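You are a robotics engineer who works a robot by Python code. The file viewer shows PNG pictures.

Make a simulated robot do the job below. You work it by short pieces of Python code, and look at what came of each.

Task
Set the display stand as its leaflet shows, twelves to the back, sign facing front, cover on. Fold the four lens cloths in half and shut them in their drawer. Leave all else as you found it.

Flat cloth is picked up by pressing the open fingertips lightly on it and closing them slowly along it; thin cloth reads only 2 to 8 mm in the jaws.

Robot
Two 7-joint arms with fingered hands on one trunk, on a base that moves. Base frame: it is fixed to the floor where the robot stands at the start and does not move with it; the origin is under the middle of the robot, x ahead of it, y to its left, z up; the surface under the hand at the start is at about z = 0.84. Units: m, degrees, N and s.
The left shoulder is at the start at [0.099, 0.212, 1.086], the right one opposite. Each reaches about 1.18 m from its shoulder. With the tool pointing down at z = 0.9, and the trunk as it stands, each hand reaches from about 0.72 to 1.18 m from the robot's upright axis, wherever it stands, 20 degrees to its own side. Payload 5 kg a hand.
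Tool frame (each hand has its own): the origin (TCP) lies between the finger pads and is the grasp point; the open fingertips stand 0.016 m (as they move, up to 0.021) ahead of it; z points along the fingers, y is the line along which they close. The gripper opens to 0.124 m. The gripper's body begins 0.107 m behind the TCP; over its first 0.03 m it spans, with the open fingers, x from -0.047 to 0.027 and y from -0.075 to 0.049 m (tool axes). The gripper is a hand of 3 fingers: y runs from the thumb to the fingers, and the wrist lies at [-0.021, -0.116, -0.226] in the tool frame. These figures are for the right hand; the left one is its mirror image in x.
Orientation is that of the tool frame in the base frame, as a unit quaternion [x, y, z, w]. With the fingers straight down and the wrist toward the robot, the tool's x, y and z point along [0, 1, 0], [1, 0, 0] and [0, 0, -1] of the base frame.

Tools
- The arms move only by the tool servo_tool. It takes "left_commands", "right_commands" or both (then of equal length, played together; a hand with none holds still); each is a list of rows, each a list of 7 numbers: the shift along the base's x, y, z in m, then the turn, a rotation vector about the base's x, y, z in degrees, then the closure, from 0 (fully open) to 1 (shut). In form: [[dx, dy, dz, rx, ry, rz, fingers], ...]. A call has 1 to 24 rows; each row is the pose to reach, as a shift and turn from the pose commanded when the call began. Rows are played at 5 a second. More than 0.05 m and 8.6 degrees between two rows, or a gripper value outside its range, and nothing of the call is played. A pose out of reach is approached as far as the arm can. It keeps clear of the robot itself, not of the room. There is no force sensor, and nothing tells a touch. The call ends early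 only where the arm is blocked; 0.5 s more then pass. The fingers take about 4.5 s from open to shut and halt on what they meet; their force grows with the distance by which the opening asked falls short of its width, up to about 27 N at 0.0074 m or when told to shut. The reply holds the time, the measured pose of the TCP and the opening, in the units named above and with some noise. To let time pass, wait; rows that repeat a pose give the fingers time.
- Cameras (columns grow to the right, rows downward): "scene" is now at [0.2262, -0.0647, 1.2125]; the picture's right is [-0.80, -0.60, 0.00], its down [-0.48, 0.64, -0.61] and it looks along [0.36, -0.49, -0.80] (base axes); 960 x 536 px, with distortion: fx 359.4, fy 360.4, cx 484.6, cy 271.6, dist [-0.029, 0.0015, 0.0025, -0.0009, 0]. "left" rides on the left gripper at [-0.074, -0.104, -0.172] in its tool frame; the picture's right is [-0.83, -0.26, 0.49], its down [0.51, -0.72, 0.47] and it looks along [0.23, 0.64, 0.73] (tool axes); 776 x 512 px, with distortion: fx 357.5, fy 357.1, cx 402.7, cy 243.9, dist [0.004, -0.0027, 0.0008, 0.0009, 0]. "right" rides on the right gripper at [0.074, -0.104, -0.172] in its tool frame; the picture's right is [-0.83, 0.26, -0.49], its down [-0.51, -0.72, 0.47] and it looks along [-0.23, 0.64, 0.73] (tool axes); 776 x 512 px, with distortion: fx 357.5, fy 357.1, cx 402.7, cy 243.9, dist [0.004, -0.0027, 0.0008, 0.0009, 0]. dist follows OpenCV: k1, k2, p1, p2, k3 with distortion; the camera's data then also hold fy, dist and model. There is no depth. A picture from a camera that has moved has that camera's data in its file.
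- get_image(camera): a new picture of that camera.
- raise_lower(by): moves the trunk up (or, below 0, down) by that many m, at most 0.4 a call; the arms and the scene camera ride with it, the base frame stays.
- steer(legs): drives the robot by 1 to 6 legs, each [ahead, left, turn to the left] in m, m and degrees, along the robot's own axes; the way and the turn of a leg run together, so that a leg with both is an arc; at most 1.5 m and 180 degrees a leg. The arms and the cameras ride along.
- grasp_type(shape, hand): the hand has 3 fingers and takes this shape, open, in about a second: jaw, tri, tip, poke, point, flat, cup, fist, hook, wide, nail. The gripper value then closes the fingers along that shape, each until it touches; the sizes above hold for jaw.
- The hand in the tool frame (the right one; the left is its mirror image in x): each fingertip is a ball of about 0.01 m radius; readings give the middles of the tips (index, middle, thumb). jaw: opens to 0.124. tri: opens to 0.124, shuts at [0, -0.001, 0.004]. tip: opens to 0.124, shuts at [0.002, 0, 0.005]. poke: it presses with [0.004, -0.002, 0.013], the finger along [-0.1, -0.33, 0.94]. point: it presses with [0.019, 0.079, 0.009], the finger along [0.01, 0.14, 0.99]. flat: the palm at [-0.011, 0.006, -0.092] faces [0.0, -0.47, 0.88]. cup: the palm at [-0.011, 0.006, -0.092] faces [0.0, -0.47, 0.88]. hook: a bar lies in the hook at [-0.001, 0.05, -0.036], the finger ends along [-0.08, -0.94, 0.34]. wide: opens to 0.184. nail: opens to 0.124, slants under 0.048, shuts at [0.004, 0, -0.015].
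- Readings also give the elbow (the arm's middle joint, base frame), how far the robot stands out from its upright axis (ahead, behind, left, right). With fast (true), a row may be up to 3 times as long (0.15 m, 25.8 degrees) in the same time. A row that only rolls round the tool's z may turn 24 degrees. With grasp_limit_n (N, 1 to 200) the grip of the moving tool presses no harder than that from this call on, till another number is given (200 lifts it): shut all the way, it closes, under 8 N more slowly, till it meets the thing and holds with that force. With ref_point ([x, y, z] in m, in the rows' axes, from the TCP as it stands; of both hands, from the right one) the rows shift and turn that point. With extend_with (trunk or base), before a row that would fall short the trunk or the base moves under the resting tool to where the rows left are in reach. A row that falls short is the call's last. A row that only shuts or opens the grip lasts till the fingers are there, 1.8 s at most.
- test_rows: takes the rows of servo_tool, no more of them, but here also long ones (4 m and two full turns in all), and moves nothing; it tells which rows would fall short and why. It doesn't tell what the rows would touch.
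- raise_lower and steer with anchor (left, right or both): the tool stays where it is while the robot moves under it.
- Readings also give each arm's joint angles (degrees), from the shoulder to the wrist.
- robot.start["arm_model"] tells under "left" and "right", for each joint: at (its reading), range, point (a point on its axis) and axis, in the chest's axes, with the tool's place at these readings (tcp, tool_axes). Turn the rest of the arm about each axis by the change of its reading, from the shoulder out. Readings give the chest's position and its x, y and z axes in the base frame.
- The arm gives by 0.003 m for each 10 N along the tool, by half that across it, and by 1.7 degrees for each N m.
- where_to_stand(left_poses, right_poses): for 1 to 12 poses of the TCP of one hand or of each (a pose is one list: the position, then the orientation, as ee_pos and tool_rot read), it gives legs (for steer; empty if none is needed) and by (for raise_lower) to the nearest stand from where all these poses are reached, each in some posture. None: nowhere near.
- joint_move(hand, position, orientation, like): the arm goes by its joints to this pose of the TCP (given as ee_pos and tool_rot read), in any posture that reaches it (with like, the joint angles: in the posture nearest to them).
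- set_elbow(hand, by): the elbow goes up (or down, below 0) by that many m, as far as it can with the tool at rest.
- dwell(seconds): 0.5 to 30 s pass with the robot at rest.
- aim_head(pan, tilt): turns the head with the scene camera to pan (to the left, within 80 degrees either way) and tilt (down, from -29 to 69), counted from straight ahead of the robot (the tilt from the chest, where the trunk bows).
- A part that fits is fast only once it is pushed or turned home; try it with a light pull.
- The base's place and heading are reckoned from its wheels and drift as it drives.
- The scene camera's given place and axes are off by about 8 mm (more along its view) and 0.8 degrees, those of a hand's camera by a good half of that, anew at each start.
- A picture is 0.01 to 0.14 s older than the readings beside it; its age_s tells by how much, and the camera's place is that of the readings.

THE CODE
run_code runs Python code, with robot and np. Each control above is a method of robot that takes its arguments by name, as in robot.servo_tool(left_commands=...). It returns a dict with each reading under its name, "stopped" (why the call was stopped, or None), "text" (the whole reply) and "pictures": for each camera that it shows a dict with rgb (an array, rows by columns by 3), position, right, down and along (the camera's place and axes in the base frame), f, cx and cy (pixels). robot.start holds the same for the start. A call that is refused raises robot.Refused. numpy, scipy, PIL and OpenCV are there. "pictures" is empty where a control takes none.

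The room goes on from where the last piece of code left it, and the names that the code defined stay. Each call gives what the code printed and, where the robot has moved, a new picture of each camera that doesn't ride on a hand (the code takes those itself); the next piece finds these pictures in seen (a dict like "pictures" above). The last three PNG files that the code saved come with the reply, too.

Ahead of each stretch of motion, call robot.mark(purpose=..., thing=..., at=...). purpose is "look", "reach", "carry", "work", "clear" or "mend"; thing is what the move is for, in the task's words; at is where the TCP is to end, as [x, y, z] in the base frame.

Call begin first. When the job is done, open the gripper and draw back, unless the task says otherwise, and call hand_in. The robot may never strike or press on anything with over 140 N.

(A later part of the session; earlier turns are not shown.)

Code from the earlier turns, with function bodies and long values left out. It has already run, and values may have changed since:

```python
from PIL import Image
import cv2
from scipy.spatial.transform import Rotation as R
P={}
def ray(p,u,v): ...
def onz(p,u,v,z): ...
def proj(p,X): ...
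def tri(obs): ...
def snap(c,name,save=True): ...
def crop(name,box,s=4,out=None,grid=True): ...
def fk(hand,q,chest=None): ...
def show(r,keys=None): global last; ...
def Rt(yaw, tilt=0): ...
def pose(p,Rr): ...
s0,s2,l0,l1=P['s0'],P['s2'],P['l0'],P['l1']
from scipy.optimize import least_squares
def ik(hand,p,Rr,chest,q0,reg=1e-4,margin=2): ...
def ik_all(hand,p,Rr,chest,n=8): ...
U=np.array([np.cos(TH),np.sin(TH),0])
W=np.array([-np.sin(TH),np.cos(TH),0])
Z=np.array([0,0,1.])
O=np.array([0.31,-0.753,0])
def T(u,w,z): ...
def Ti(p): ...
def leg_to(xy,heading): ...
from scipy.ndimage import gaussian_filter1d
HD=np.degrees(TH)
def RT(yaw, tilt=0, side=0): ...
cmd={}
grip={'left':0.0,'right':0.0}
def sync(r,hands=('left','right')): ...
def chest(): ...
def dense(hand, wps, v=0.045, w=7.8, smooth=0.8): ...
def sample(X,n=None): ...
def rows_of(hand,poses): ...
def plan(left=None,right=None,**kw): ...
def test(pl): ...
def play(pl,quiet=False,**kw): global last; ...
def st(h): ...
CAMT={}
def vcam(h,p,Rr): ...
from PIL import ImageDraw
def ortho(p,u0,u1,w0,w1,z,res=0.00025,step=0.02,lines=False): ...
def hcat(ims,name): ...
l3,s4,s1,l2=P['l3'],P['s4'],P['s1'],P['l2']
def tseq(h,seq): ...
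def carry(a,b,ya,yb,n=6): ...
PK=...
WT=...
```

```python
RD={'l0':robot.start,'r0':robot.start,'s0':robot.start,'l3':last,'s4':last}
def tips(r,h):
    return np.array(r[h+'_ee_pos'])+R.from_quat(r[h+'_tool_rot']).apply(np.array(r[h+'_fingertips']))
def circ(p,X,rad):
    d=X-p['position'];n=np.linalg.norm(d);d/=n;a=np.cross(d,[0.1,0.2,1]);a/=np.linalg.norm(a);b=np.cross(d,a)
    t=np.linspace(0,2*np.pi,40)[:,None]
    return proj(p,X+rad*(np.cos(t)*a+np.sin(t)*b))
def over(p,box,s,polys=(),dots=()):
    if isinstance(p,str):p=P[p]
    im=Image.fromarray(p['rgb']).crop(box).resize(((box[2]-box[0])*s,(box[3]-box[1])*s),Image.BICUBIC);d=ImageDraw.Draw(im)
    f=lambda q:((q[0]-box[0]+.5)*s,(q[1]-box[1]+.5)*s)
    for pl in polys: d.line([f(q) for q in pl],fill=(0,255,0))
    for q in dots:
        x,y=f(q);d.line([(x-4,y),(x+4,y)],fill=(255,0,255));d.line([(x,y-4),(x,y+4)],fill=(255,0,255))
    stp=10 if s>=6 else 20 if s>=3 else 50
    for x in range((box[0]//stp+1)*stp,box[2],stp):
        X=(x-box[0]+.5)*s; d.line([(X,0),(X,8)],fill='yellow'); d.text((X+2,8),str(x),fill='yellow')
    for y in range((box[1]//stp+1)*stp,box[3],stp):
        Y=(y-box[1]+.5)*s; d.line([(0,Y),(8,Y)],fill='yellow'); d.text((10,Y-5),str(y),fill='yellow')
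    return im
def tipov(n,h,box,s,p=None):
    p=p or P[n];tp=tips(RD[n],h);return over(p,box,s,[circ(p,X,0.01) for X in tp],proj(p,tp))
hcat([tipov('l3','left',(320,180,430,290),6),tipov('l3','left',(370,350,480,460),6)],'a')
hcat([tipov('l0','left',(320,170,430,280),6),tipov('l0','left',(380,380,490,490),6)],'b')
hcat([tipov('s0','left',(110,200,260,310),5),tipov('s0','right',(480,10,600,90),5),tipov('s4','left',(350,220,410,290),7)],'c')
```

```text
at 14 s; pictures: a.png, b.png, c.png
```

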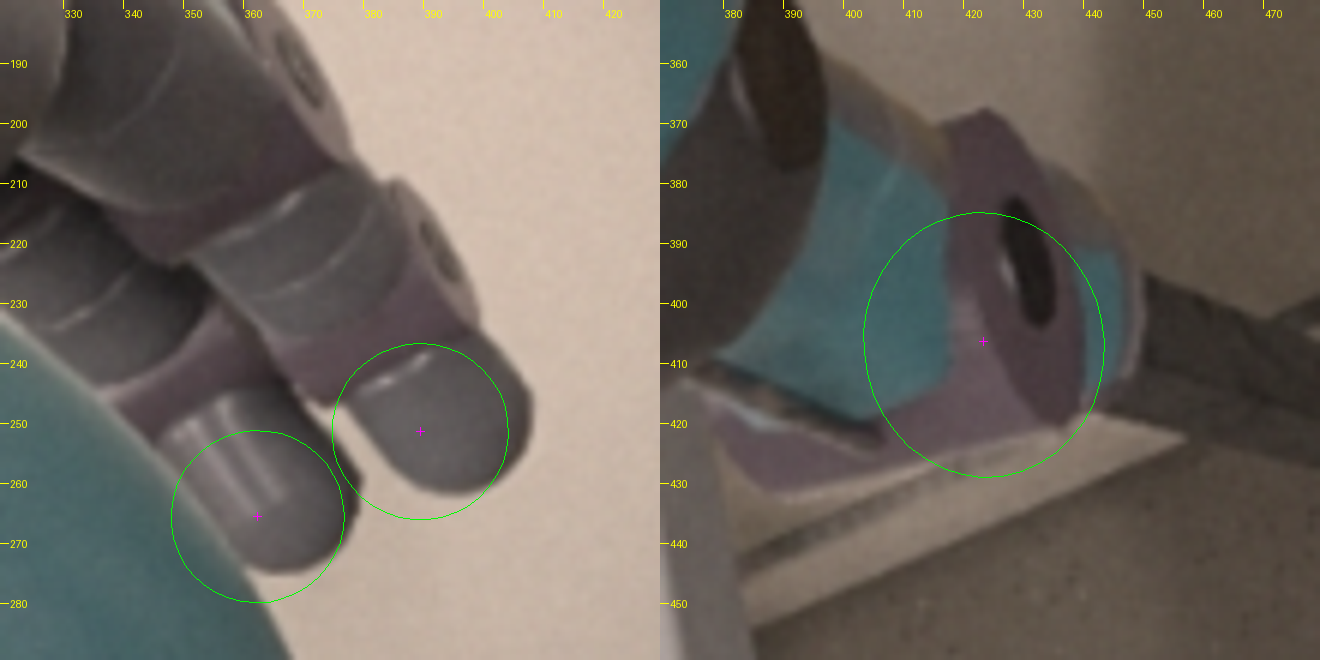

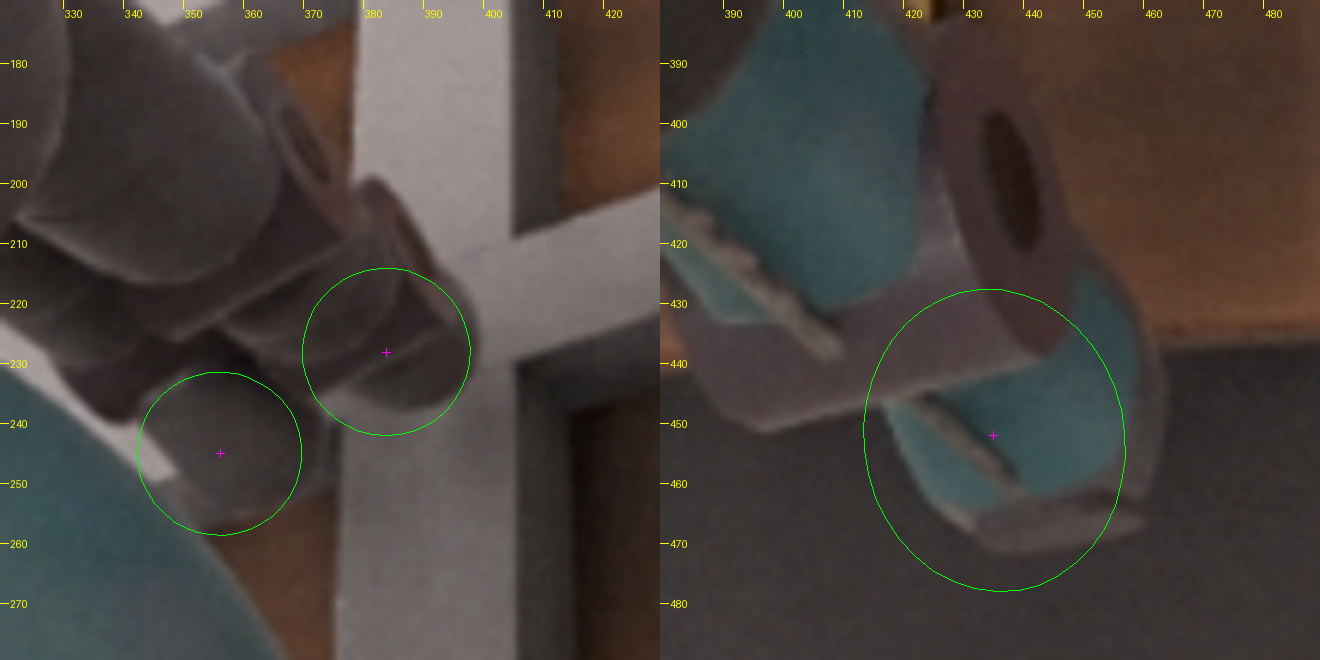

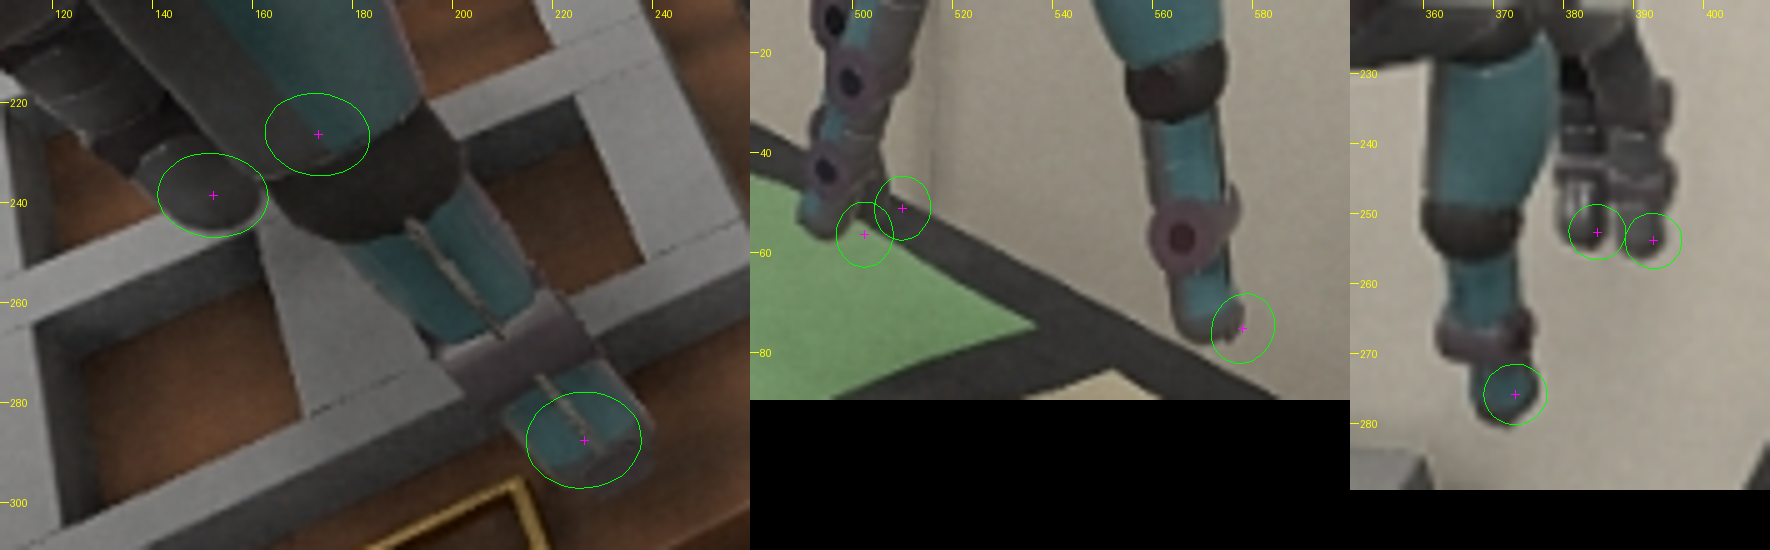

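```python
from scipy.ndimage import map_coordinates
def campose(p,off):
    # off: dx,dy,dz (m) and rotvec (rad) in camera axes
    M=np.array([p['right'],p['down'],p['along']]).T
    u_,_,vt=np.linalg.svd(M);M=u_@vt
    q=dict(p);q['position']=np.array(p['position'])+M@off[:3];M2=M@R.from_rotvec(off[3:6]).as_matrix()
    q['right'],q['down'],q['along']=M2.T;return q
def moved(p,d,c):
    Rr=R.from_rotvec(d[3:6]);q=dict(p);q['position']=c+Rr.apply(p['position']-c)+d[:3]
    for k in ('right','down','along'):q[k]=Rr.apply(p[k])
    return q
def fproj(p,X):
    X=np.atleast_2d(X)-p['position'];d=X@p['along'];x=X@p['right']/d;y=X@p['down']/d
    k1,k2,p1,p2,k3=p['dist'];r2=x*x+y*y;f=1+k1*r2+k2*r2*r2
    return np.c_[(x*f+2*p1*x*y+p2*(r2+2*x*x))*p['f']+p['cx'],(y*f+p1*(r2+2*y*y)+2*p2*x*y)*p['fy']+p['cy']]
def TT(A): A=np.atleast_2d(A);return O+A[:,:1]*U+A[:,1:2]*W+A[:,2:3]*Z
# grid model g: u0,w0,yaw,z,pitch_u,pitch_w,len,wid,outer_l,outer_w
def gridedges(g,n=3):
    rects=[(i*g[4]/2,j*g[5],g[6],g[7],1) for i in (1,-1) for j in (1,0,-1)]+[(0,0,g[8],g[9],-1)]
    X=[];N=[]
    for cu,cw,l,w,sg in rects:
        ts=np.linspace(-.3,.3,n) if sg>0 else np.linspace(-.42,.42,3*n)
        for s in (1,-1):
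            for t in ts: X+= [(cu+s*l/2,cw+t*w),(cu+t*l,cw+s*w/2)];N+=[(-s*sg,0),(0,-s*sg)]
    X=np.array(X);N=np.array(N,float);c,s=np.cos(g[2]),np.sin(g[2]);M=np.array([[c,-s],[s,c]])
    X=X@M.T+g[:2];N=N@M.T
    return TT(np.c_[X,np.full(len(X),g[3])]),N[:,:1]*U+N[:,1:2]*W
def findedges(p,X,N,rg=3,thr=6,mask=None,grey=True):
    rgb=p['rgb'].astype(float);gimg=rgb.mean(2);a=fproj(p,X);Tg=np.cross(N,Z);t=fproj(p,X+1e-3*Tg)-a;t/=np.linalg.norm(t,axis=1)[:,None]
    n=np.c_[-t[:,1],t[:,0]];n*=np.sign(((fproj(p,X+1e-3*N)-a)*n).sum(1))[:,None]
    ss=np.arange(-rg-1,rg+1.01,0.25);out=[]
    H,Wd=gimg.shape
    for i in range(len(X)):
        if not(6<a[i,0]<Wd-6 and 6<a[i,1]<H-6):continue
        if mask is not None and mask[int(a[i,1]),int(a[i,0])]:continue
        pts=a[i]+ss[:,None,None]*n[i]+np.array([-1.5,0,1.5])[None,:,None]*t[i]
        pr=map_coordinates(gimg,[pts[...,1],pts[...,0]],order=1).mean(1)
        d=-gaussian_filter1d(pr,2,order=1)*4
        k=4+np.argmax(d[4:-4])
        if d[k]<thr or k in (4,len(d)-5):continue
        s=ss[k]+0.25*0.5*(d[k-1]-d[k+1])/(d[k-1]-2*d[k]+d[k+1]-1e-9)
        q=a[i]+(s-2.5)*n[i];col=rgb[int(np.clip(round(q[1]),0,H-1)),int(np.clip(round(q[0]),0,Wd-1))]
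        if grey and (col.max()-col.min()>0.2*col.max() or col.mean()<70):continue
        out.append((i,*(a[i]+s*n[i]),*n[i]))
    return np.array(out).reshape(-1,5)
hm=np.zeros((512,776),np.uint8);cv2.fillPoly(hm,[np.array([(0,210),(280,122),(335,140),(408,210),(415,262),(378,280),(410,350),(472,440),(470,480),(375,480),(325,412),(240,340),(200,405),(60,512),(0,512)])],1)
m0=np.zeros((536,960),np.uint8);cv2.fillPoly(m0,[np.array([(0,100),(150,140),(190,195),(245,285),(225,305),(160,250),(135,250),(100,220),(0,250)])],1)
m2=np.zeros((536,960),np.uint8);cv2.rectangle(m2,(583,300),(612,348),1,-1)
CAM={'s0':'scene','s1':'scene','s2':'scene','s4':'scene','l0':'left','l1':'left','l2':'left','l3':'left','r0':'right'}
OLD=['s0','s1','s2','l0','l1','r0']
MASK={'l0':hm,'l1':hm,'l2':hm,'s0':m0,'s2':m2,'s4':None}
OBS={
'gBR':{'s0':(222.8,170.5),'l1':(532.8,227.5),'s2':(617.3,343.1),'l0':(477,105),'s4':(737,415)},
'gFR':{'s0':(261.5,250.8),'l1':(572.8,386),'s2':(599.3,415.3),'l0':(521,321)},
'gFL':{'s0':(13.5,367.8),'s2':(479.1,368.1),'s4':(608.5,498)},
'gBL':{'s0':(20.5,248.5),'l1':(375.3,272.3),'s2':(514.5,310.9),'s4':(599.5,397),'l2':(555,348)},
'bFR':{'s0':(299,280),'l1':(613.5,448.5),'s2':(603.3,450.3),'l0':(588,429)},
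'bFL':{'s0':(3.5,432.5),'l1':(361.7,456),'s2':(458,389.3),'l0':(215,447)},
'bBR':{'s0':(239,167.5),'l1':(548,216.5),'s2':(626.3,345),'l0':(502,96)},
'bBL':{'l1':(370.3,268),'s4':(586,391.3),'l2':(532,343)},
'pinkBL':{'s0':(298.5,181.5),'l1':(618,250.3),'s2':(651.3,381.5),'l0':(603,126),'s4':(787,454)},
'pinkBR':{'s0':(428,129),'s2':(785,425),'s4':(934,472),'r0':(272,178)},
'pinkFL':{'s0':(370,282),'s2':(638,495),'l1':(717,497)},
'pinkFR':{'s0':(516,201)},
'blueFL':{'s0':(296,164),'l1':(617,217),'l0':(604,83),'s2':(660,367),'s4':(780,431)},
'blueBL':{'s0':(263,102),'s2':(674,305),'s4':(741,339),'l1':(579,94),'l2':(715,71)},
'blueBR':{'s0':(374,71),'s2':(779,337),'s4':(850,355),'r0':(421,112)},
'blueFR':{'s0':(425,119),'s2':(789,415),'s4':(922,452),'r0':(302,173)},
'greenBL':{'s0':(387,67),'s2':(793,340),'s4':(864,356),'r0':(436,126)},
'greenFL':{'s0':(449,111),'s2':(805,421),'r0':(340,208)},
'greenBR':{'s0':(470,40),'s2':(915,372)},
'creamBL':{'s0':(454,117),'s2':(821,435),'r0':(322,218)},
'leafTL':{'s4':(486,217),'s1':(546.5,307.5),'l1':(195,129),'l0':(58,26)},
'leafTR':{'s4':(679,241),'s1':(726,334.5),'l1':(377,28),'l2':(520,4)},
'leafBR':{'s4':(653,379),'l1':(450,216.5),'l2':(618,247),'l0':(380,124),'s2':(571,314)},
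'leafBL':{'s4':(468.5,341),'s1':(511.5,418.5)},
'knob':{'s4':(408.8,386.6),'s1':(430.7,409.5)},
'yellow':{'l3':(522.2,278.5),'s4':(417.4,291.8),'s1':(487.5,374)},
'red':{'l3':(600.5,218.2),'s4':(447.9,290.9),'s1':(512.7,378.5)},
'orange':{'l3':(722.8,353.8),'s4':(435.8,322.1),'s1':(488,393.3)},
'purple':{'l3':(599.8,463.5),'s4':(392.9,325.5),'s1':(453.3,387.3)},
'green':{'s4':(507.8,464.3),'l1':(283,389.5),'s2':(423.3,330.5)},
'blue':{'s4':(531.3,400)},
'tabBL':{'l3':(444,247),'s4':(410.3,279.8)},
'tabBR':{'s0':(464,26),'s2':(920,348),'s4':(957,337)},
}
ims=[]
for nm in ['s0','s2','s4','l0','l1','l2','r0']:
    im=Image.fromarray(P[nm]['rgb'])
for k,o in OBS.items():
    for nm,uv in o.items():
        b=(int(uv[0])-10,int(uv[1])-10,int(uv[0])+11,int(uv[1])+11)
        im=Image.fromarray(P[nm]['rgb']).crop(b).resize((126,126),Image.BICUBIC);d=ImageDraw.Draw(im)
        x,y=(uv[0]-b[0]+.5)*6,(uv[1]-b[1]+.5)*6;d.ellipse([x-2,y-2,x+2,y+2],outline=(255,0,255));d.text((1,1),k+' '+nm,fill=(0,255,0));ims.append(im)
sheet=Image.new('RGB',(128*13,128*((len(ims)+12)//13)))
for i,im in enumerate(ims):sheet.paste(im,(128*(i%13),128*(i//13)))
sheet.save('a.png')
```

```text
at 14 s; pictures: a.png
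```

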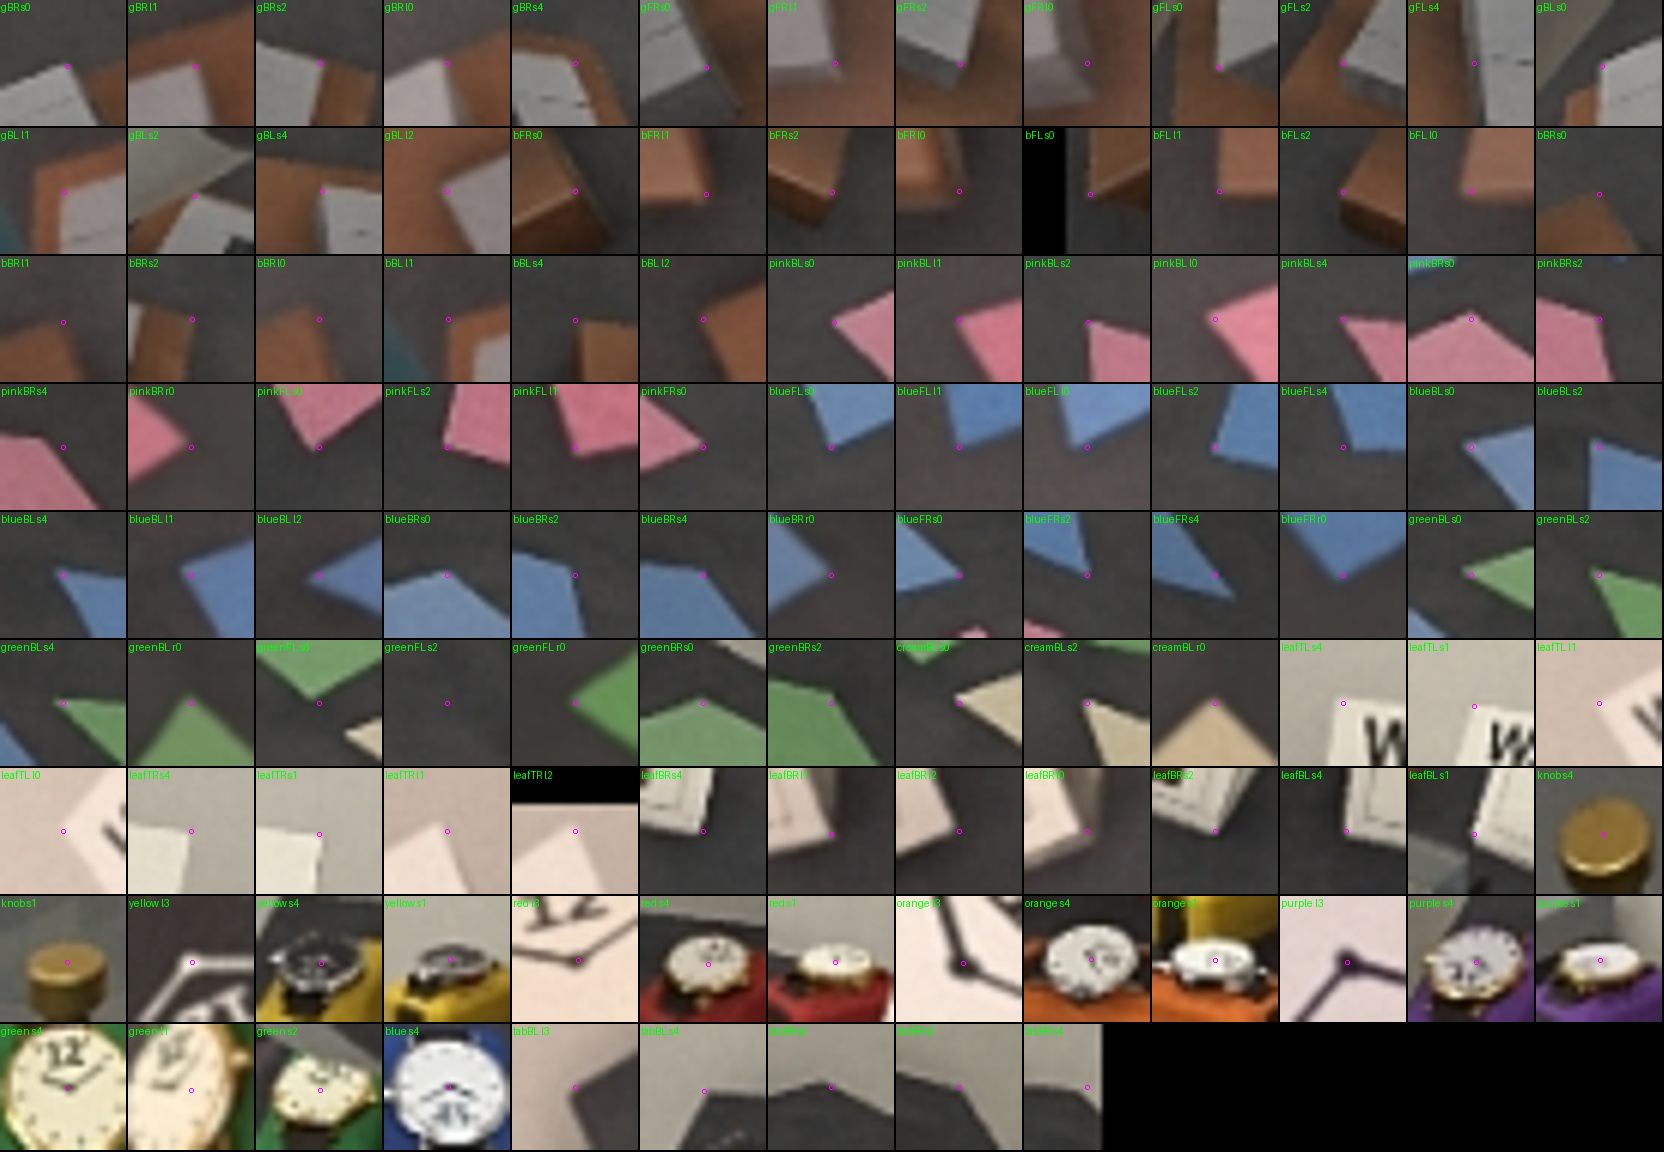

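```python
OBS['gBR']['s4']=(735,415);OBS['gFR']['l0']=(516,321);del OBS['gFL']['s4'];OBS['bFR']['l0']=(584.5,427.5);del OBS['greenFL']['s2'];OBS['green']['l1']=(281.5,388.5)
OBS['gBR']['l0']=(476.3,104.2);OBS['gBL']['l2']=(554,347.5);OBS['blueFR']['s4']=(925,456);OBS['pinkBR']['s4']=(930.5,470.5);OBS['blueFL']['s4']=(782,431.5);OBS['pinkFL']['l1']=(717,498.5)
del OBS['blue'],OBS['pinkFR'];OBS['tabBR']['s4']=(955.5,336.3)
def subpix(nm,uv,w=4):
    g=P[nm]['rgb'].max(2).astype('f4');c=np.array([[uv]],'f4')
    if min(uv[0],uv[1],g.shape[1]-uv[0],g.shape[0]-uv[1])<w+3: return uv
    cv2.cornerSubPix(g,c,(w,w),(-1,-1),(3,30,0.01));c=c[0,0]
    return tuple(map(float,c)) if np.linalg.norm(c-uv)<2.2 else uv
for k,o in OBS.items():
    if k[-2:] in('BL','BR','FL','FR','TL','TR') and k[0] not in 'gb' or k.startswith(('blue','green')) and len(k)>5:
        for nm in o:o[nm]=subpix(nm,o[nm])
TIP=[('l3','left','l3',0,(394.7,248.7)),('l3','left','l3',1,(366.8,262)),('l0','left','l0',0,(387.5,225)),('l0','left','l0',1,(360,242)),('l0','left','l0',2,(440,447.5)),
     ('s0','left','l0',1,(150.8,236.3)),('s0','left','l0',2,(225.5,286)),('s0','right','r0',2,(571,71.5)),('s0','right','r0',0,(494.5,51.5)),
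     ('s4','left','l3',0,(391.2,252.7)),('s4','left','l3',1,(383,251.7)),('s4','left','l3',2,(371.5,275.3))]
TCPof={n:np.array(P[n]['position'])-np.array([P[n]['right'],P[n]['down'],P[n]['along']]).T@(np.array([CAMT[CAM[n]][k] for k in('right','down','along')])@CAMT[CAM[n]]['position']) if CAM[n]!='scene' else np.array(P[n]['position']) for n in CAM}
def ba(names,OBS,TIP,EDG,x0=None,verbose=True,drift={}):
    pn=[k for k,o in OBS.items() if sum(n in names for n in o)>=2]
    dn=sorted(set(drift.values()))
    def unpack(x):
        off={c:x[6*i:6*i+6] for i,c in enumerate(('scene','left','right'))};k=18
        g=x[k:k+10];k+=10
        dr={d:x[k+3*i:k+3*i+3] for i,d in enumerate(dn)};k+=3*len(dn)
        per={n:x[k+6*i:k+6*i+6] for i,n in enumerate(names)};k+=6*len(names)
        return off,g,dr,per,x[k:].reshape(-1,3)
    def drv(n,dr):
        if n not in drift:return np.zeros(6)
        d=dr[drift[n]];return np.r_[d[0],d[1],0,0,0,d[2]]
    c0=np.array([0.6,0.1,0.9])
    def cams(x):
        off,g,dr,per,X=unpack(x)
        return {n:moved(moved(campose(P[n],off[CAM[n]]),per[n],TCPof[n]),drv(n,dr),c0) for n in names}
    def res(x,rep=False):
        off,g,dr,per,X=unpack(x);C=cams(x);out=[];pri=[]
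        for n in names:
            ii=[i for i,k in enumerate(pn) if n in OBS[k]]
            if ii:
                e=fproj(C[n],X[ii])-np.array([OBS[pn[i]][n] for i in ii]);out.append(e.ravel()/0.6)
                if rep: print(n,'pts rms %.2f'%np.sqrt((e**2).mean()),[(pn[i],ee.round(1).tolist()) for i,ee in zip(ii,e) if np.abs(ee).max()>1.3])
        GX,GN=gridedges(g)
        for n,E in EDG.items():
            if len(E)==0 or n not in names: continue
            e=((fproj(C[n],GX[E[:,0].astype(int)])-E[:,1:3])*E[:,3:5]).sum(1);out.append(e/0.6)
            if rep: print(n,'edges',len(e),'rms %.2f'%np.sqrt((e**2).mean()))
        for n,h,hn,i,uv in TIP:
            if n not in names: continue
            tp=tips(RD[hn],h)[i];f=dict(position=tp,right=U,down=U,along=U)
            tp=moved(moved(f,per[hn],TCPof[hn]),drv(hn,dr),c0)['position']
            e=fproj(C[n],tp)[0]-uv;out.append(e/1.0)
            if rep: print('tip',n,h,i,e.round(1))
        pri+=[off['scene']/np.r_[.005,.005,.008,[np.radians(.5)]*3],off['left']/np.r_[.003,.003,.004,[np.radians(.3)]*3],off['right']/np.r_[.003,.003,.004,[np.radians(.3)]*3]]
        for d in dn: pri.append(dr[d]/[.012,.012,np.radians(1)])
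        for n in names: pri.append(per[n]/(np.r_[[.001]*3,[np.radians(.1)]*3] if CAM[n]=='scene' else np.r_[[.002]*3,[np.radians(.2)]*3]))
        flat=[i for i,k in enumerate(pn) if k.startswith(('pink','blue','green','cream','tab')) and k[-1] in 'LR']
        if flat: pri.append((X[flat,2]-X[flat,2].mean())/0.0015)
        o=np.concatenate(out);o=np.sign(o)*np.sqrt(2*4*(np.sqrt(1+o*o/4)-1))
        return np.concatenate([o]+pri)
    if x0 is None:
        X0=[tri([(P[n],*uv) for n,uv in OBS[k].items() if n in names])[0] for k in pn]
        x0=np.r_[np.zeros(18),gfit,np.zeros(3*len(dn)+6*len(names)),np.ravel(X0)]
    s=least_squares(res,x0,x_scale=0.01,max_nfev=25)
    if verbose: res(s.x,True)
    off,g,dr,per,X=unpack(s.x)
    return dict(x=s.x,off=off,g=g,dr=dr,per=per,X=dict(zip(pn,X)),C=cams(s.x))
gfit=np.array([0.2195,0.806,0,0.873,0.095,0.078,0.074,0.050,0.203,0.254])
names=list(CAM);DR={n:0 for n in OLD}
B=ba(names,OBS,TIP,{},drift=DR,verbose=False)
c4=np.array([Ti(B['X'][k]) for k in('gBR','gFR','gFL','gBL')]);print(c4)
gfit[:2]=c4.mean(0)[:2];gfit[3]=c4[:,2].mean();gfit[2]=-np.arctan2(c4[2,0]+c4[3,0]-c4[0,0]-c4[1,0],2*.254);B['x'][18:28]=gfit
for it in range(2):
    EDG={n:findedges(B['C'][n],*gridedges(B['x'][18:28]),mask=MASK[n]) for n in MASK}
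    B=ba(names,OBS,TIP,EDG,x0=B['x'],drift=DR,verbose=it==1)
def rep(B):
    for c,o in B['off'].items():print(c,(o[:3]*1e3).round(1),np.degrees(o[3:]).round(2))
    print('g',B['g'].round(4),'drift',B['dr'])
    for n,o in B['per'].items():print(n,(o[:3]*1e3).round(1),np.degrees(o[3:]).round(2))
    for k,X in B['X'].items():print(k,Ti(X))
rep(B)
```

```text
[[0.3114 0.6751 0.8717]
 [0.1076 0.6763 0.8732]
 [0.1089 0.929  0.8735]
 [0.313  0.9299 0.8711]]
s0 pts rms 0.24 []
s1 pts rms 0.23 []
s2 pts rms 0.24 []
s4 pts rms 0.27 []
l0 pts rms 0.35 []
l1 pts rms 0.23 []
l2 pts rms 0.28 []
l3 pts rms 0.10 []
r0 pts rms 0.08 []
l0 edges 45 rms 0.13
l1 edges 80 rms 0.41
l2 edges 52 rms 0.13
s0 edges 71 rms 0.18
s2 edges 101 rms 0.10
s4 edges 106 rms 0.10
tip l3 left 0 [-1.3 -0. ]
tip l3 left 1 [-0.4  0.7]
tip l0 left 0 [0.1 0.7]
tip l0 left 1 [0.  0.5]
tip l0 left 2 [-0.6 -1.5]
tip s0 left 1 [0.4 0.1]
tip s0 left 2 [ 2.  -0.9]
tip s0 right 2 [ 0.8 -0.6]
tip s0 right 0 [1.8 0.5]
tip s4 left 0 [-0.5  0.1]
tip s4 left 1 [-0.4 -0.1]
tip s4 left 2 [-0.3 -0.4]
scene [-3.3  2.  -0.2] [-0.32  0.57  0.37]
left [-1.9  1.4 -1.9] [-0.1  -0.15 -0.1 ]
right [ 1.6 -1.5 -1.4] [0.13 0.17 0.13]
g [ 0.2109  0.8028 -0.006   0.8727  0.0956  0.0783  0.0745  0.0504  0.2031
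  0.2549] drift {0: array([-0.00754923, -0.00632002, -0.00787311])}
s0 [-0.3  0.2 -0. ] [ 0.01  0.02 -0.01]
s1 [ 0.1  0.1 -0.6] [ 0.01  0.08 -0.02]
s2 [ 0.1 -0.1  0.1] [-0.03 -0.02 -0.01]
s4 [0.5 0.2 0.5] [ 0.01 -0.06  0.03]
l0 [-2.4 -2.  -0.3] [ 0.01  0.01 -0.08]
l1 [-1.8 -1.7  0.4] [-0.08 -0.02 -0.06]
l2 [-1.4 -0.7  0.8] [ 0.02 -0.07  0.01]
l3 [-0.3 -0.1 -1.3] [ 0.03 -0.01 -0.  ]
r0 [4.6 2.6 0.3] [ 0.02 -0.11 -0.06]
gBR [0.3118 0.6751 0.8716]
gFR [0.1077 0.6762 0.8734]
gFL [0.1088 0.9288 0.8746]
gBL [0.3127 0.9296 0.8721]
bFR [0.0518 0.6558 0.8571]
bFL [0.0545 0.9519 0.8552]
bBR [0.3336 0.654  0.853 ]
bBL [0.3334 0.9502 0.8562]
pinkBL [0.266  0.5882 0.8364]
pinkBR [0.2696 0.3374 0.8362]
pinkFL [0.0129 0.5877 0.8366]
blueFL [0.3134 0.5746 0.8361]
blueBL [0.5663 0.5575 0.8371]
blueBR [0.5522 0.3075 0.8361]
blueFR [0.2991 0.3243 0.8361]
greenBL [0.5531 0.2772 0.8364]
greenFL [0.3009 0.2719 0.8358]
greenBR [0.5626 0.0258 0.8364]
creamBL [0.2757 0.2754 0.8359]
leafTL [0.5935 1.2021 1.1011]
leafTR [0.5481 0.7859 1.1012]
leafBR [0.4    0.8022 0.8393]
leafBL [0.4471 1.2214 0.8386]
knob [0.236  1.2874 0.9279]
yellow [0.5606 1.3803 0.8842]
red [0.576  1.3014 0.8841]
orange [0.4549 1.301  0.8827]
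purple [0.4257 1.3976 0.8845]
green [0.1486 1.0938 0.8796]
tabBL [0.6671 1.4409 0.8364]
tabBR [ 0.6621 -0.022   0.8356]
at 14 s; pictures: none, as the robot has not moved
```

```python
ZT=0.836
OFF=B['off']
def cal(nm,c=None): return campose(P[nm],OFF[c or CAM[nm]])
def rbox(L,Wd,H,r,n=6):
    pts=[]
    for sx in (1,-1):
        for sy in (1,-1):
            for sz in (0,1):
                c=np.array([sx*(L/2-r),sy*(Wd/2-r),r+sz*(H-2*r)])
                for a in np.linspace(0,np.pi/2,n):
                    for b in np.linspace(0,np.pi/2,n):
                        pts.append(c+r*np.array([sx*np.cos(a)*np.cos(b),sy*np.sin(a)*np.cos(b),(2*sz-1)*np.sin(b)]))
    return np.array(pts)
def place(pts,u,w,z,yaw): return T(u,w,z)+R.from_euler('z',HD+yaw,degrees=True).apply(pts)
def hull(p,X):
    q=fproj(p,X).astype('f4');h=cv2.convexHull(q)[:,0];return np.r_[h,h[:1]]
HUE={'red':(178,8),'yellow':(24,7),'orange':(11,6),'purple':(137,14),'blue':(112,12),'green':(63,20)}
def cmask(p,col,box=None,smin=100):
    hsv=cv2.cvtColor(cv2.GaussianBlur(p['rgb'],(0,0),0.5),cv2.COLOR_RGB2HSV).astype(int);h,t=HUE[col]
    return (np.minimum((hsv[...,0]-h)%180,(h-hsv[...,0])%180)<=t)&(hsv[...,1]>smin)&(hsv[...,2]>45)
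def support(p,col,guess,grow=8):
    m=cmask(p,col);roi=np.zeros(m.shape,np.uint8);cv2.fillConvexPoly(roi,guess.round().astype(int),1);roi=cv2.dilate(roi,np.ones((2*grow+1,)*2,np.uint8))
    m=cv2.morphologyEx((m&(roi>0)).astype(np.uint8),cv2.MORPH_OPEN,np.ones((2,2),np.uint8),anchor=(0,0)) if False else (m&(roi>0)).astype(np.uint8)
    n,lab,stt,_=cv2.connectedComponentsWithStats(m);keep=[i for i in range(1,n) if stt[i,4]>0.1*stt[1:,4].max()]
    ys,xs=np.nonzero(np.isin(lab,keep));return np.c_[xs,ys]
YAW={'red':-22,'yellow':178,'orange':-86,'purple':176,'green':6,'blue':173}
WP={k:Ti(B['X'][k])[:2] for k in ('red','yellow','orange','purple','green')};WP['blue']=Ti(onz(B['C']['s4'],531.3,400,0.883))[:2]
cu=rbox(0.066,0.044,0.038,0.006)
ims=[]
for nm,ks,box,s in [('l3',['red','yellow','orange','purple'],(480,180,776,512),3),('s4',['red','yellow','orange','purple'],(370,275,470,355),8)]:
    C=B['C'][nm];ims.append(over(C,box,s,[hull(C,place(cu,*WP[k],ZT,YAW[k])) for k in ks]))
hcat(ims,'a')
C=B['C']['s4'];C1=B['C']['l2'];C2=B['C']['l1']
hcat([over(C,(480,380,560,510),7,[hull(C,place(cu,*WP[k],ZT,YAW[k])) for k in ('blue','green')]),over(C1,(430,380,520,480),6,[hull(C1,place(cu,*WP['blue'],ZT,YAW['blue']))]),over(C2,(255,355,330,430),6,[hull(C2,place(cu,*WP['green'],ZT,YAW['green']))])],'b')
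print(WP)
```

```text
{'red': array([0.576 , 1.3014]), 'yellow': array([0.5606, 1.3803]), 'orange': array([0.4549, 1.301 ]), 'purple': array([0.4257, 1.3976]), 'green': array([0.1486, 1.0938]), 'blue': array([0.2758, 1.0625])}
at 14 s; pictures: a.png, b.png
```

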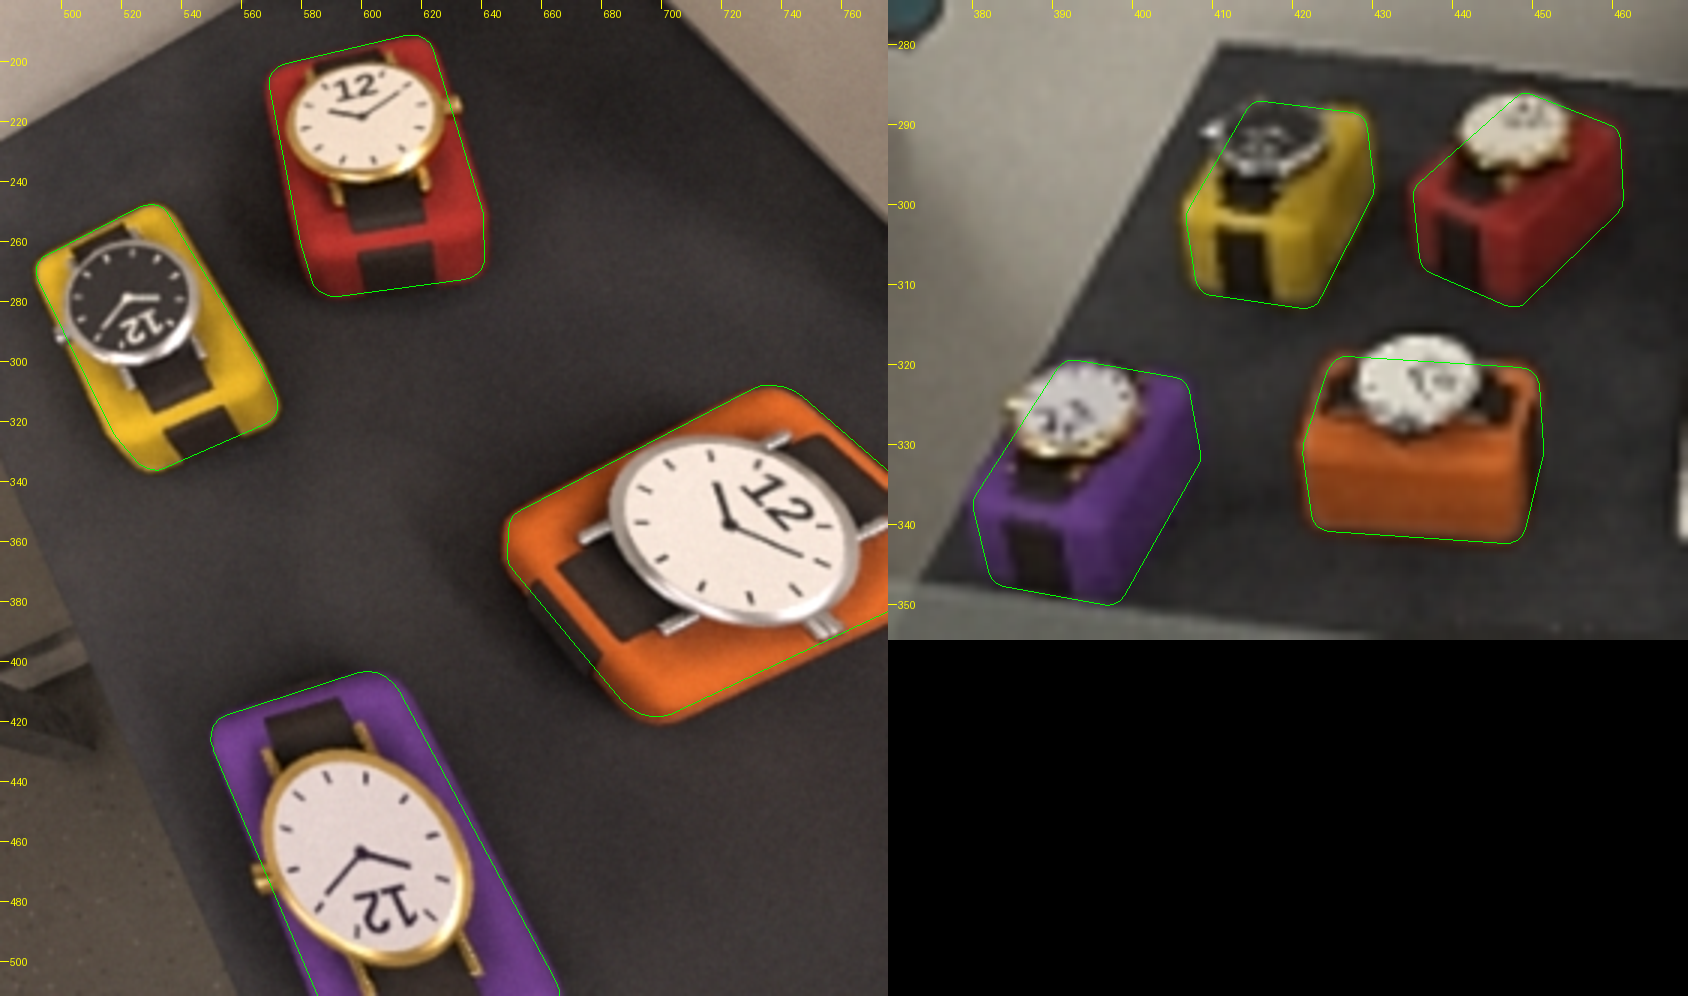

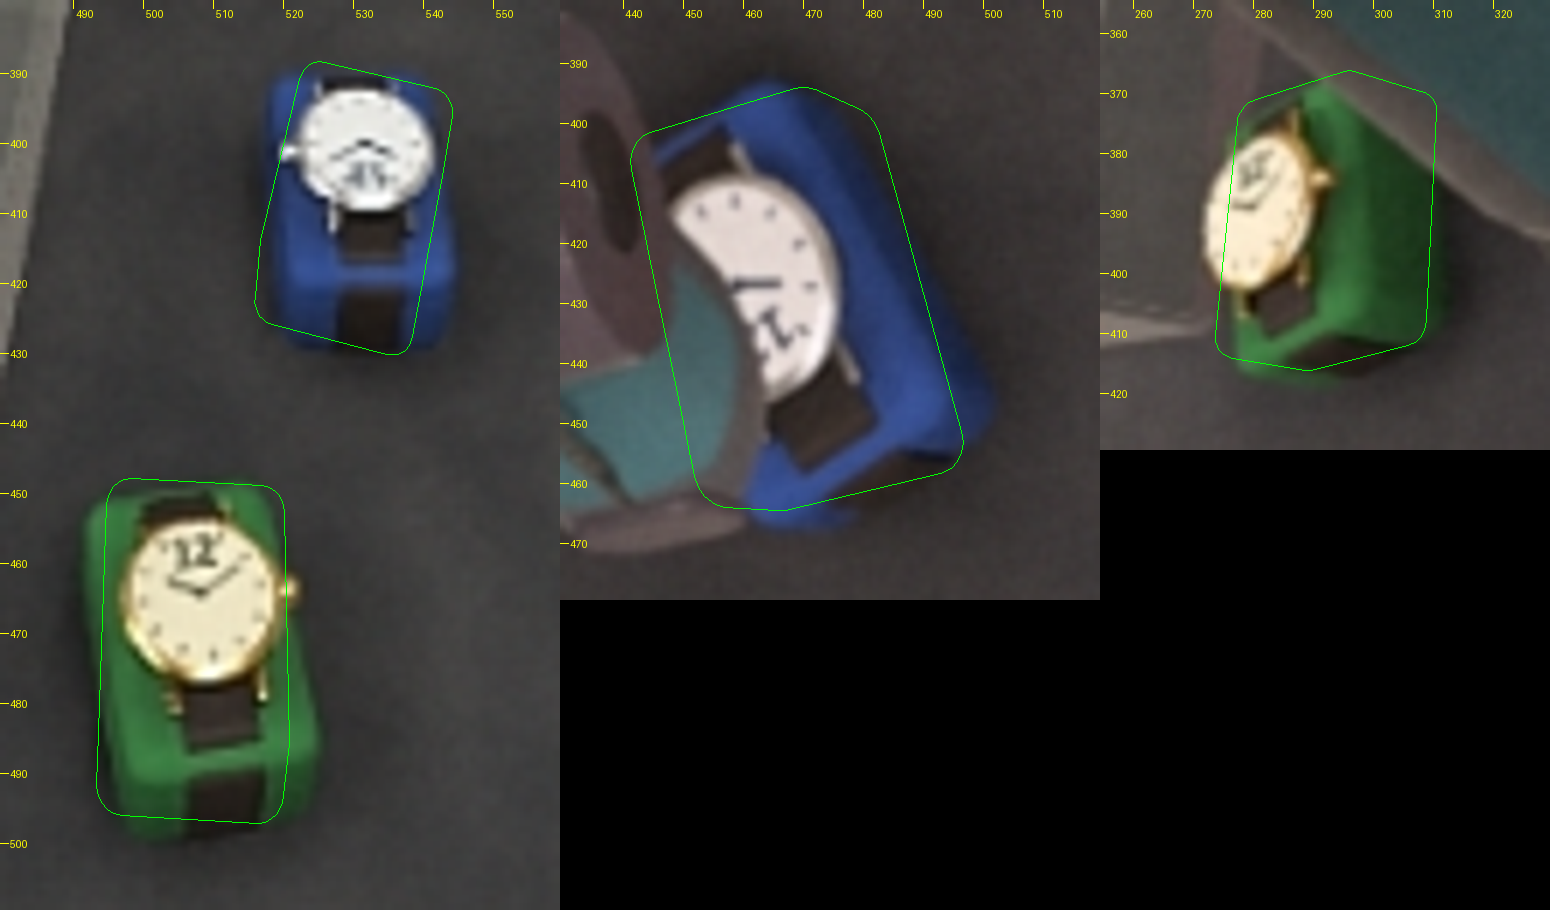

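```python
DIRS=np.array([[np.cos(a),np.sin(a)] for a in np.linspace(0,2*np.pi,72,endpoint=False)])
def cfit(views,col,x0,dims=(0.067,0.045,0.038),freez=False,fitdims=False,grow=10,sig=0.6):
    # x0: u,w,z,yaw
    x0=np.array(x0,float);S=[]
    for p in views:
        pts=support(p,col,hull(p,place(rbox(*dims,0.006,3),*x0)),grow);H,Wd=p['rgb'].shape[:2]
        d=pts@DIRS.T;i=d.argmax(0);ok=(pts[i,0]>1)&(pts[i,0]<Wd-2)&(pts[i,1]>1)&(pts[i,1]<H-2);S.append((d.max(0),ok))
    def res(x):
        cu=rbox(*(x[4:7] if fitdims else dims),0.006,4);X=place(cu,x[0],x[1],x[2],x[3]*100);o=[]
        for p,(s,ok) in zip(views,S):
            e=((fproj(p,X)@DIRS.T).max(0)-s)[ok]/sig
            o.append(np.where(e>0,np.sqrt(np.log1p(e*e)),np.sign(e)*np.sqrt(2*(np.sqrt(1+e*e)-1))))
        o.append([(x[2]-x0[2])/(0.003 if freez else 1e-4)]);o.append((x[4:7]-dims)/(0.002 if fitdims else 1e-4))
        return np.concatenate(o)
    s=least_squares(res,np.r_[x0[:3],x0[3]/100,dims],x_scale=0.01);x=s.x.copy();x[3]*=100
    return x if fitdims else x[:4]
YAW['blue']=187;YAW['green']=17
WS={}
for k in YAW:
    vs=[B['C']['l3'],B['C']['s4']] if k not in('blue','green') else [B['C']['s4']]
    x=cfit(vs,k,[*WP[k],ZT,YAW[k]],fitdims=True);WS[k]=cfit(vs,k,[*WP[k],ZT,YAW[k]]);print(k,x.round(4),WS[k].round(4))
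def gpose(x,rel,h=0.034,dx=-0.0035,side=0):
    Rr=RT(x[3]+rel,0,side);return T(x[0],x[1],x[2]+h)+RT(x[3]+rel).apply([dx,0,0]),Rr
pg,Rg=gpose(WS['red'],0)
robot.mark(purpose='reach',thing='red watch',at=pg.tolist())
r=play(plan(left=[dict(p=pg+[0,0,0.07],R=Rg),dict(p=pg+[0,0,0.045],v=0.03)]))
def look(h,nm):
    snap(h,nm,False);CAM[nm]=h;RD[nm]=last;return cal(nm)
C=look('left','l4');x=cfit([C],'red',WS['red'],freez=True);print(x.round(4))
cu=rbox(0.067,0.045,0.038,0.006)
over(C,(300,150,650,500),3,[hull(C,place(cu,*x))]+[circ(C,X,0.009) for X in tips(last,'left')]).save('a.png')
```

```text
red [  0.5752   1.3018   0.836  -21.6971   0.066    0.0466   0.0398] [  0.5755   1.3015   0.8362 -21.8513]
yellow [5.597000e-01 1.380600e+00 8.360000e-01 1.766985e+02 6.650000e-02
 4.730000e-02 4.020000e-02] [  0.5599   1.3803   0.8362 175.2745]
orange [ 4.54000e-01  1.30220e+00  8.36000e-01 -8.61324e+01  6.69000e-02
  4.62000e-02  4.09000e-02] [  0.4548   1.3023   0.8361 -85.3606]
purple [4.263000e-01 1.397500e+00 8.360000e-01 1.751207e+02 6.450000e-02
 4.570000e-02 3.580000e-02] [  0.425    1.3976   0.836  174.8106]
green [ 0.1475  1.0929  0.836  17.7989  0.0646  0.0437  0.0357] [ 0.149   1.0929  0.836  16.3689]
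blue [2.755000e-01 1.061800e+00 8.360000e-01 1.905501e+02 6.560000e-02
 4.500000e-02 3.670000e-02] [  0.2758   1.0617   0.836  190.1085]
left t 16.1 T [0.5745 1.2993 0.9154] cmd [0.5742 1.2982 0.9152] yaw -22.0 rot err 0.2 gap 0.0871 q [82.4, 36.7, -61.1, 70.0, 61.7, -55.7, 6.2] elb [0.0671 1.5349 1.1359]
[  0.5753   1.3004   0.8378 -21.7061]
at 16 s; pictures: scene, a.png
```

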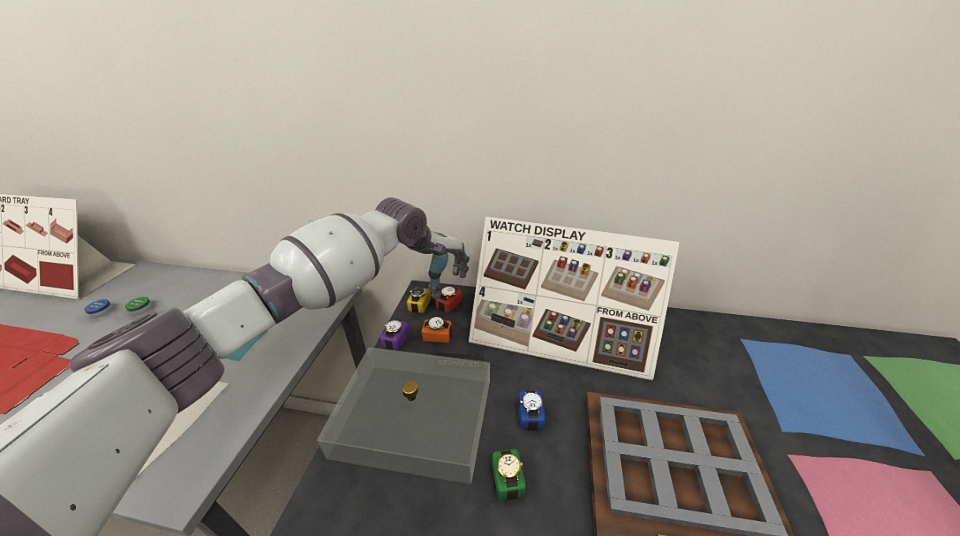

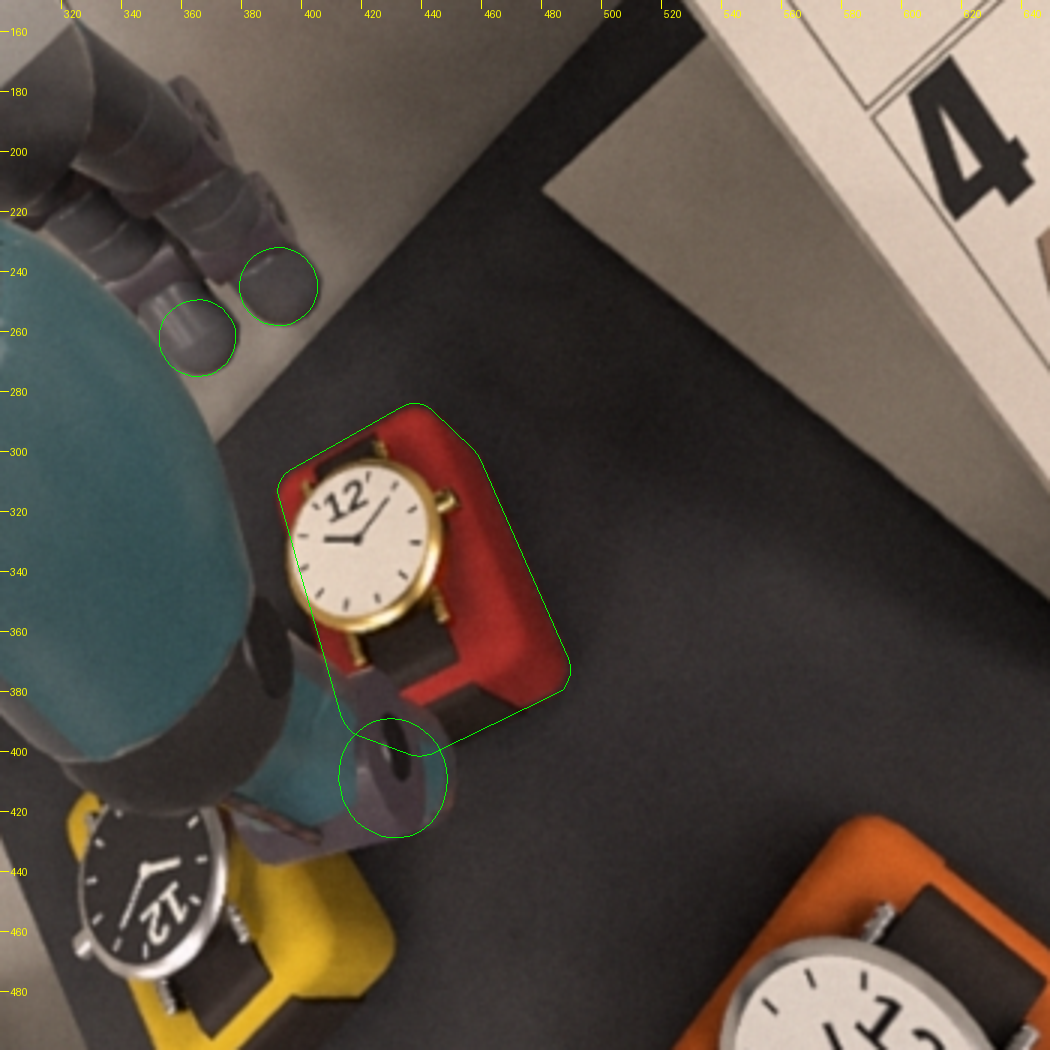

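```python
def close(h,lim=10,n=3,g=1.0):
    global last
    for i in range(n):
        r=robot.servo_tool(**{h+'_commands':[[0,0,0,0,0,0,g]]},grasp_limit_n=lim);prev=last[h+'_finger_gap'];last=r;grip[h]=g
        print(' close t',r['t'],'gap',r[h+'_finger_gap'],r[h+'_fingertips'])
        if abs(prev-r[h+'_finger_gap'])<0.002 or n==1:break
    return r
x[2]=0.837;pg,Rg=gpose(x,0)
robot.mark(purpose='reach',thing='red watch',at=pg.tolist())
r=play(plan(left=[dict(p=pg,R=Rg,v=0.02,g=0.34)]))
r=close('left',10,1)
C=look('left','l5');print(cfit([C],'red',x).round(4))
over(C,(300,150,650,500),3,[hull(C,place(cu,*x))]+[circ(C,X,0.009) for X in tips(last,'left')]).save('a.png')
print(r['text'])
```

```text
left t 17.2 T [0.5746 1.2982 0.871 ] cmd [0.574  1.2971 0.871 ] yaw -21.5 rot err 0.2 gap 0.0824 q [79.8, 35.3, -61.1, 67.4, 60.3, -52.6, 5.7] elb [0.0648 1.5259 1.1159]
 close t 18.5 gap 0.0662 [[-0.0085, 0.0401, 0.0051], [0.0153, 0.0403, 0.0044], [0.0002, -0.0473, 0.0043]]
[  0.575    1.3008   0.8369 -21.8721]
t: 18.5
left_ee_pos: [1.2352, 0.3237, 0.8708]
left_tool_rot: [0.9, 0.436, 0.0, 0.0]
left_finger_gap: 0.0662
left_shape: jaw
left_fingertips: [[-0.0085, 0.0401, 0.0051], [0.0153, 0.0403, 0.0044], [0.0002, -0.0473, 0.0043]]
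left_joint angles: [79.8, 35.3, -61.1, 67.5, 60.2, -52.6, 5.8]
left_elbow: [0.8131, 0.689, 1.1159]
right_ee_pos: [0.6109, -0.3963, 1.1712]
right_tool_rot: [0.805, 0.593, -0.002, -0.003]
right_finger_gap: 0.1238
right_shape: jaw
right_fingertips: [[0.0089, 0.0705, 0.0043], [-0.0166, 0.0719, 0.0037], [0.0, -0.0723, 0.0022]]
right_joint angles: [12.9, 146.6, -39.8, 110.6, 25.5, 18.5, 106.3]
right_elbow: [0.2619, -0.1442, 1.6881]
left joints allow a turn about the tool's z of: [60.0, -130.0]
trunk travel left (down, up): [-0.495, 0.068]
robot x, y, heading: [0.2826, 0.3655, -16.9]
stands out: [1.01, 0.26, 0.55, 0.72]
chest position: [0.3145, 0.3564, 1.3149]
chest axes: [[0.8981, -0.2725, -0.3452], [0.2903, 0.9569, 0.0], [0.3303, -0.1002, 0.9385]]
head pan, tilt: [10.0, 34.9]
at 18 s; pictures: scene, a.png
```

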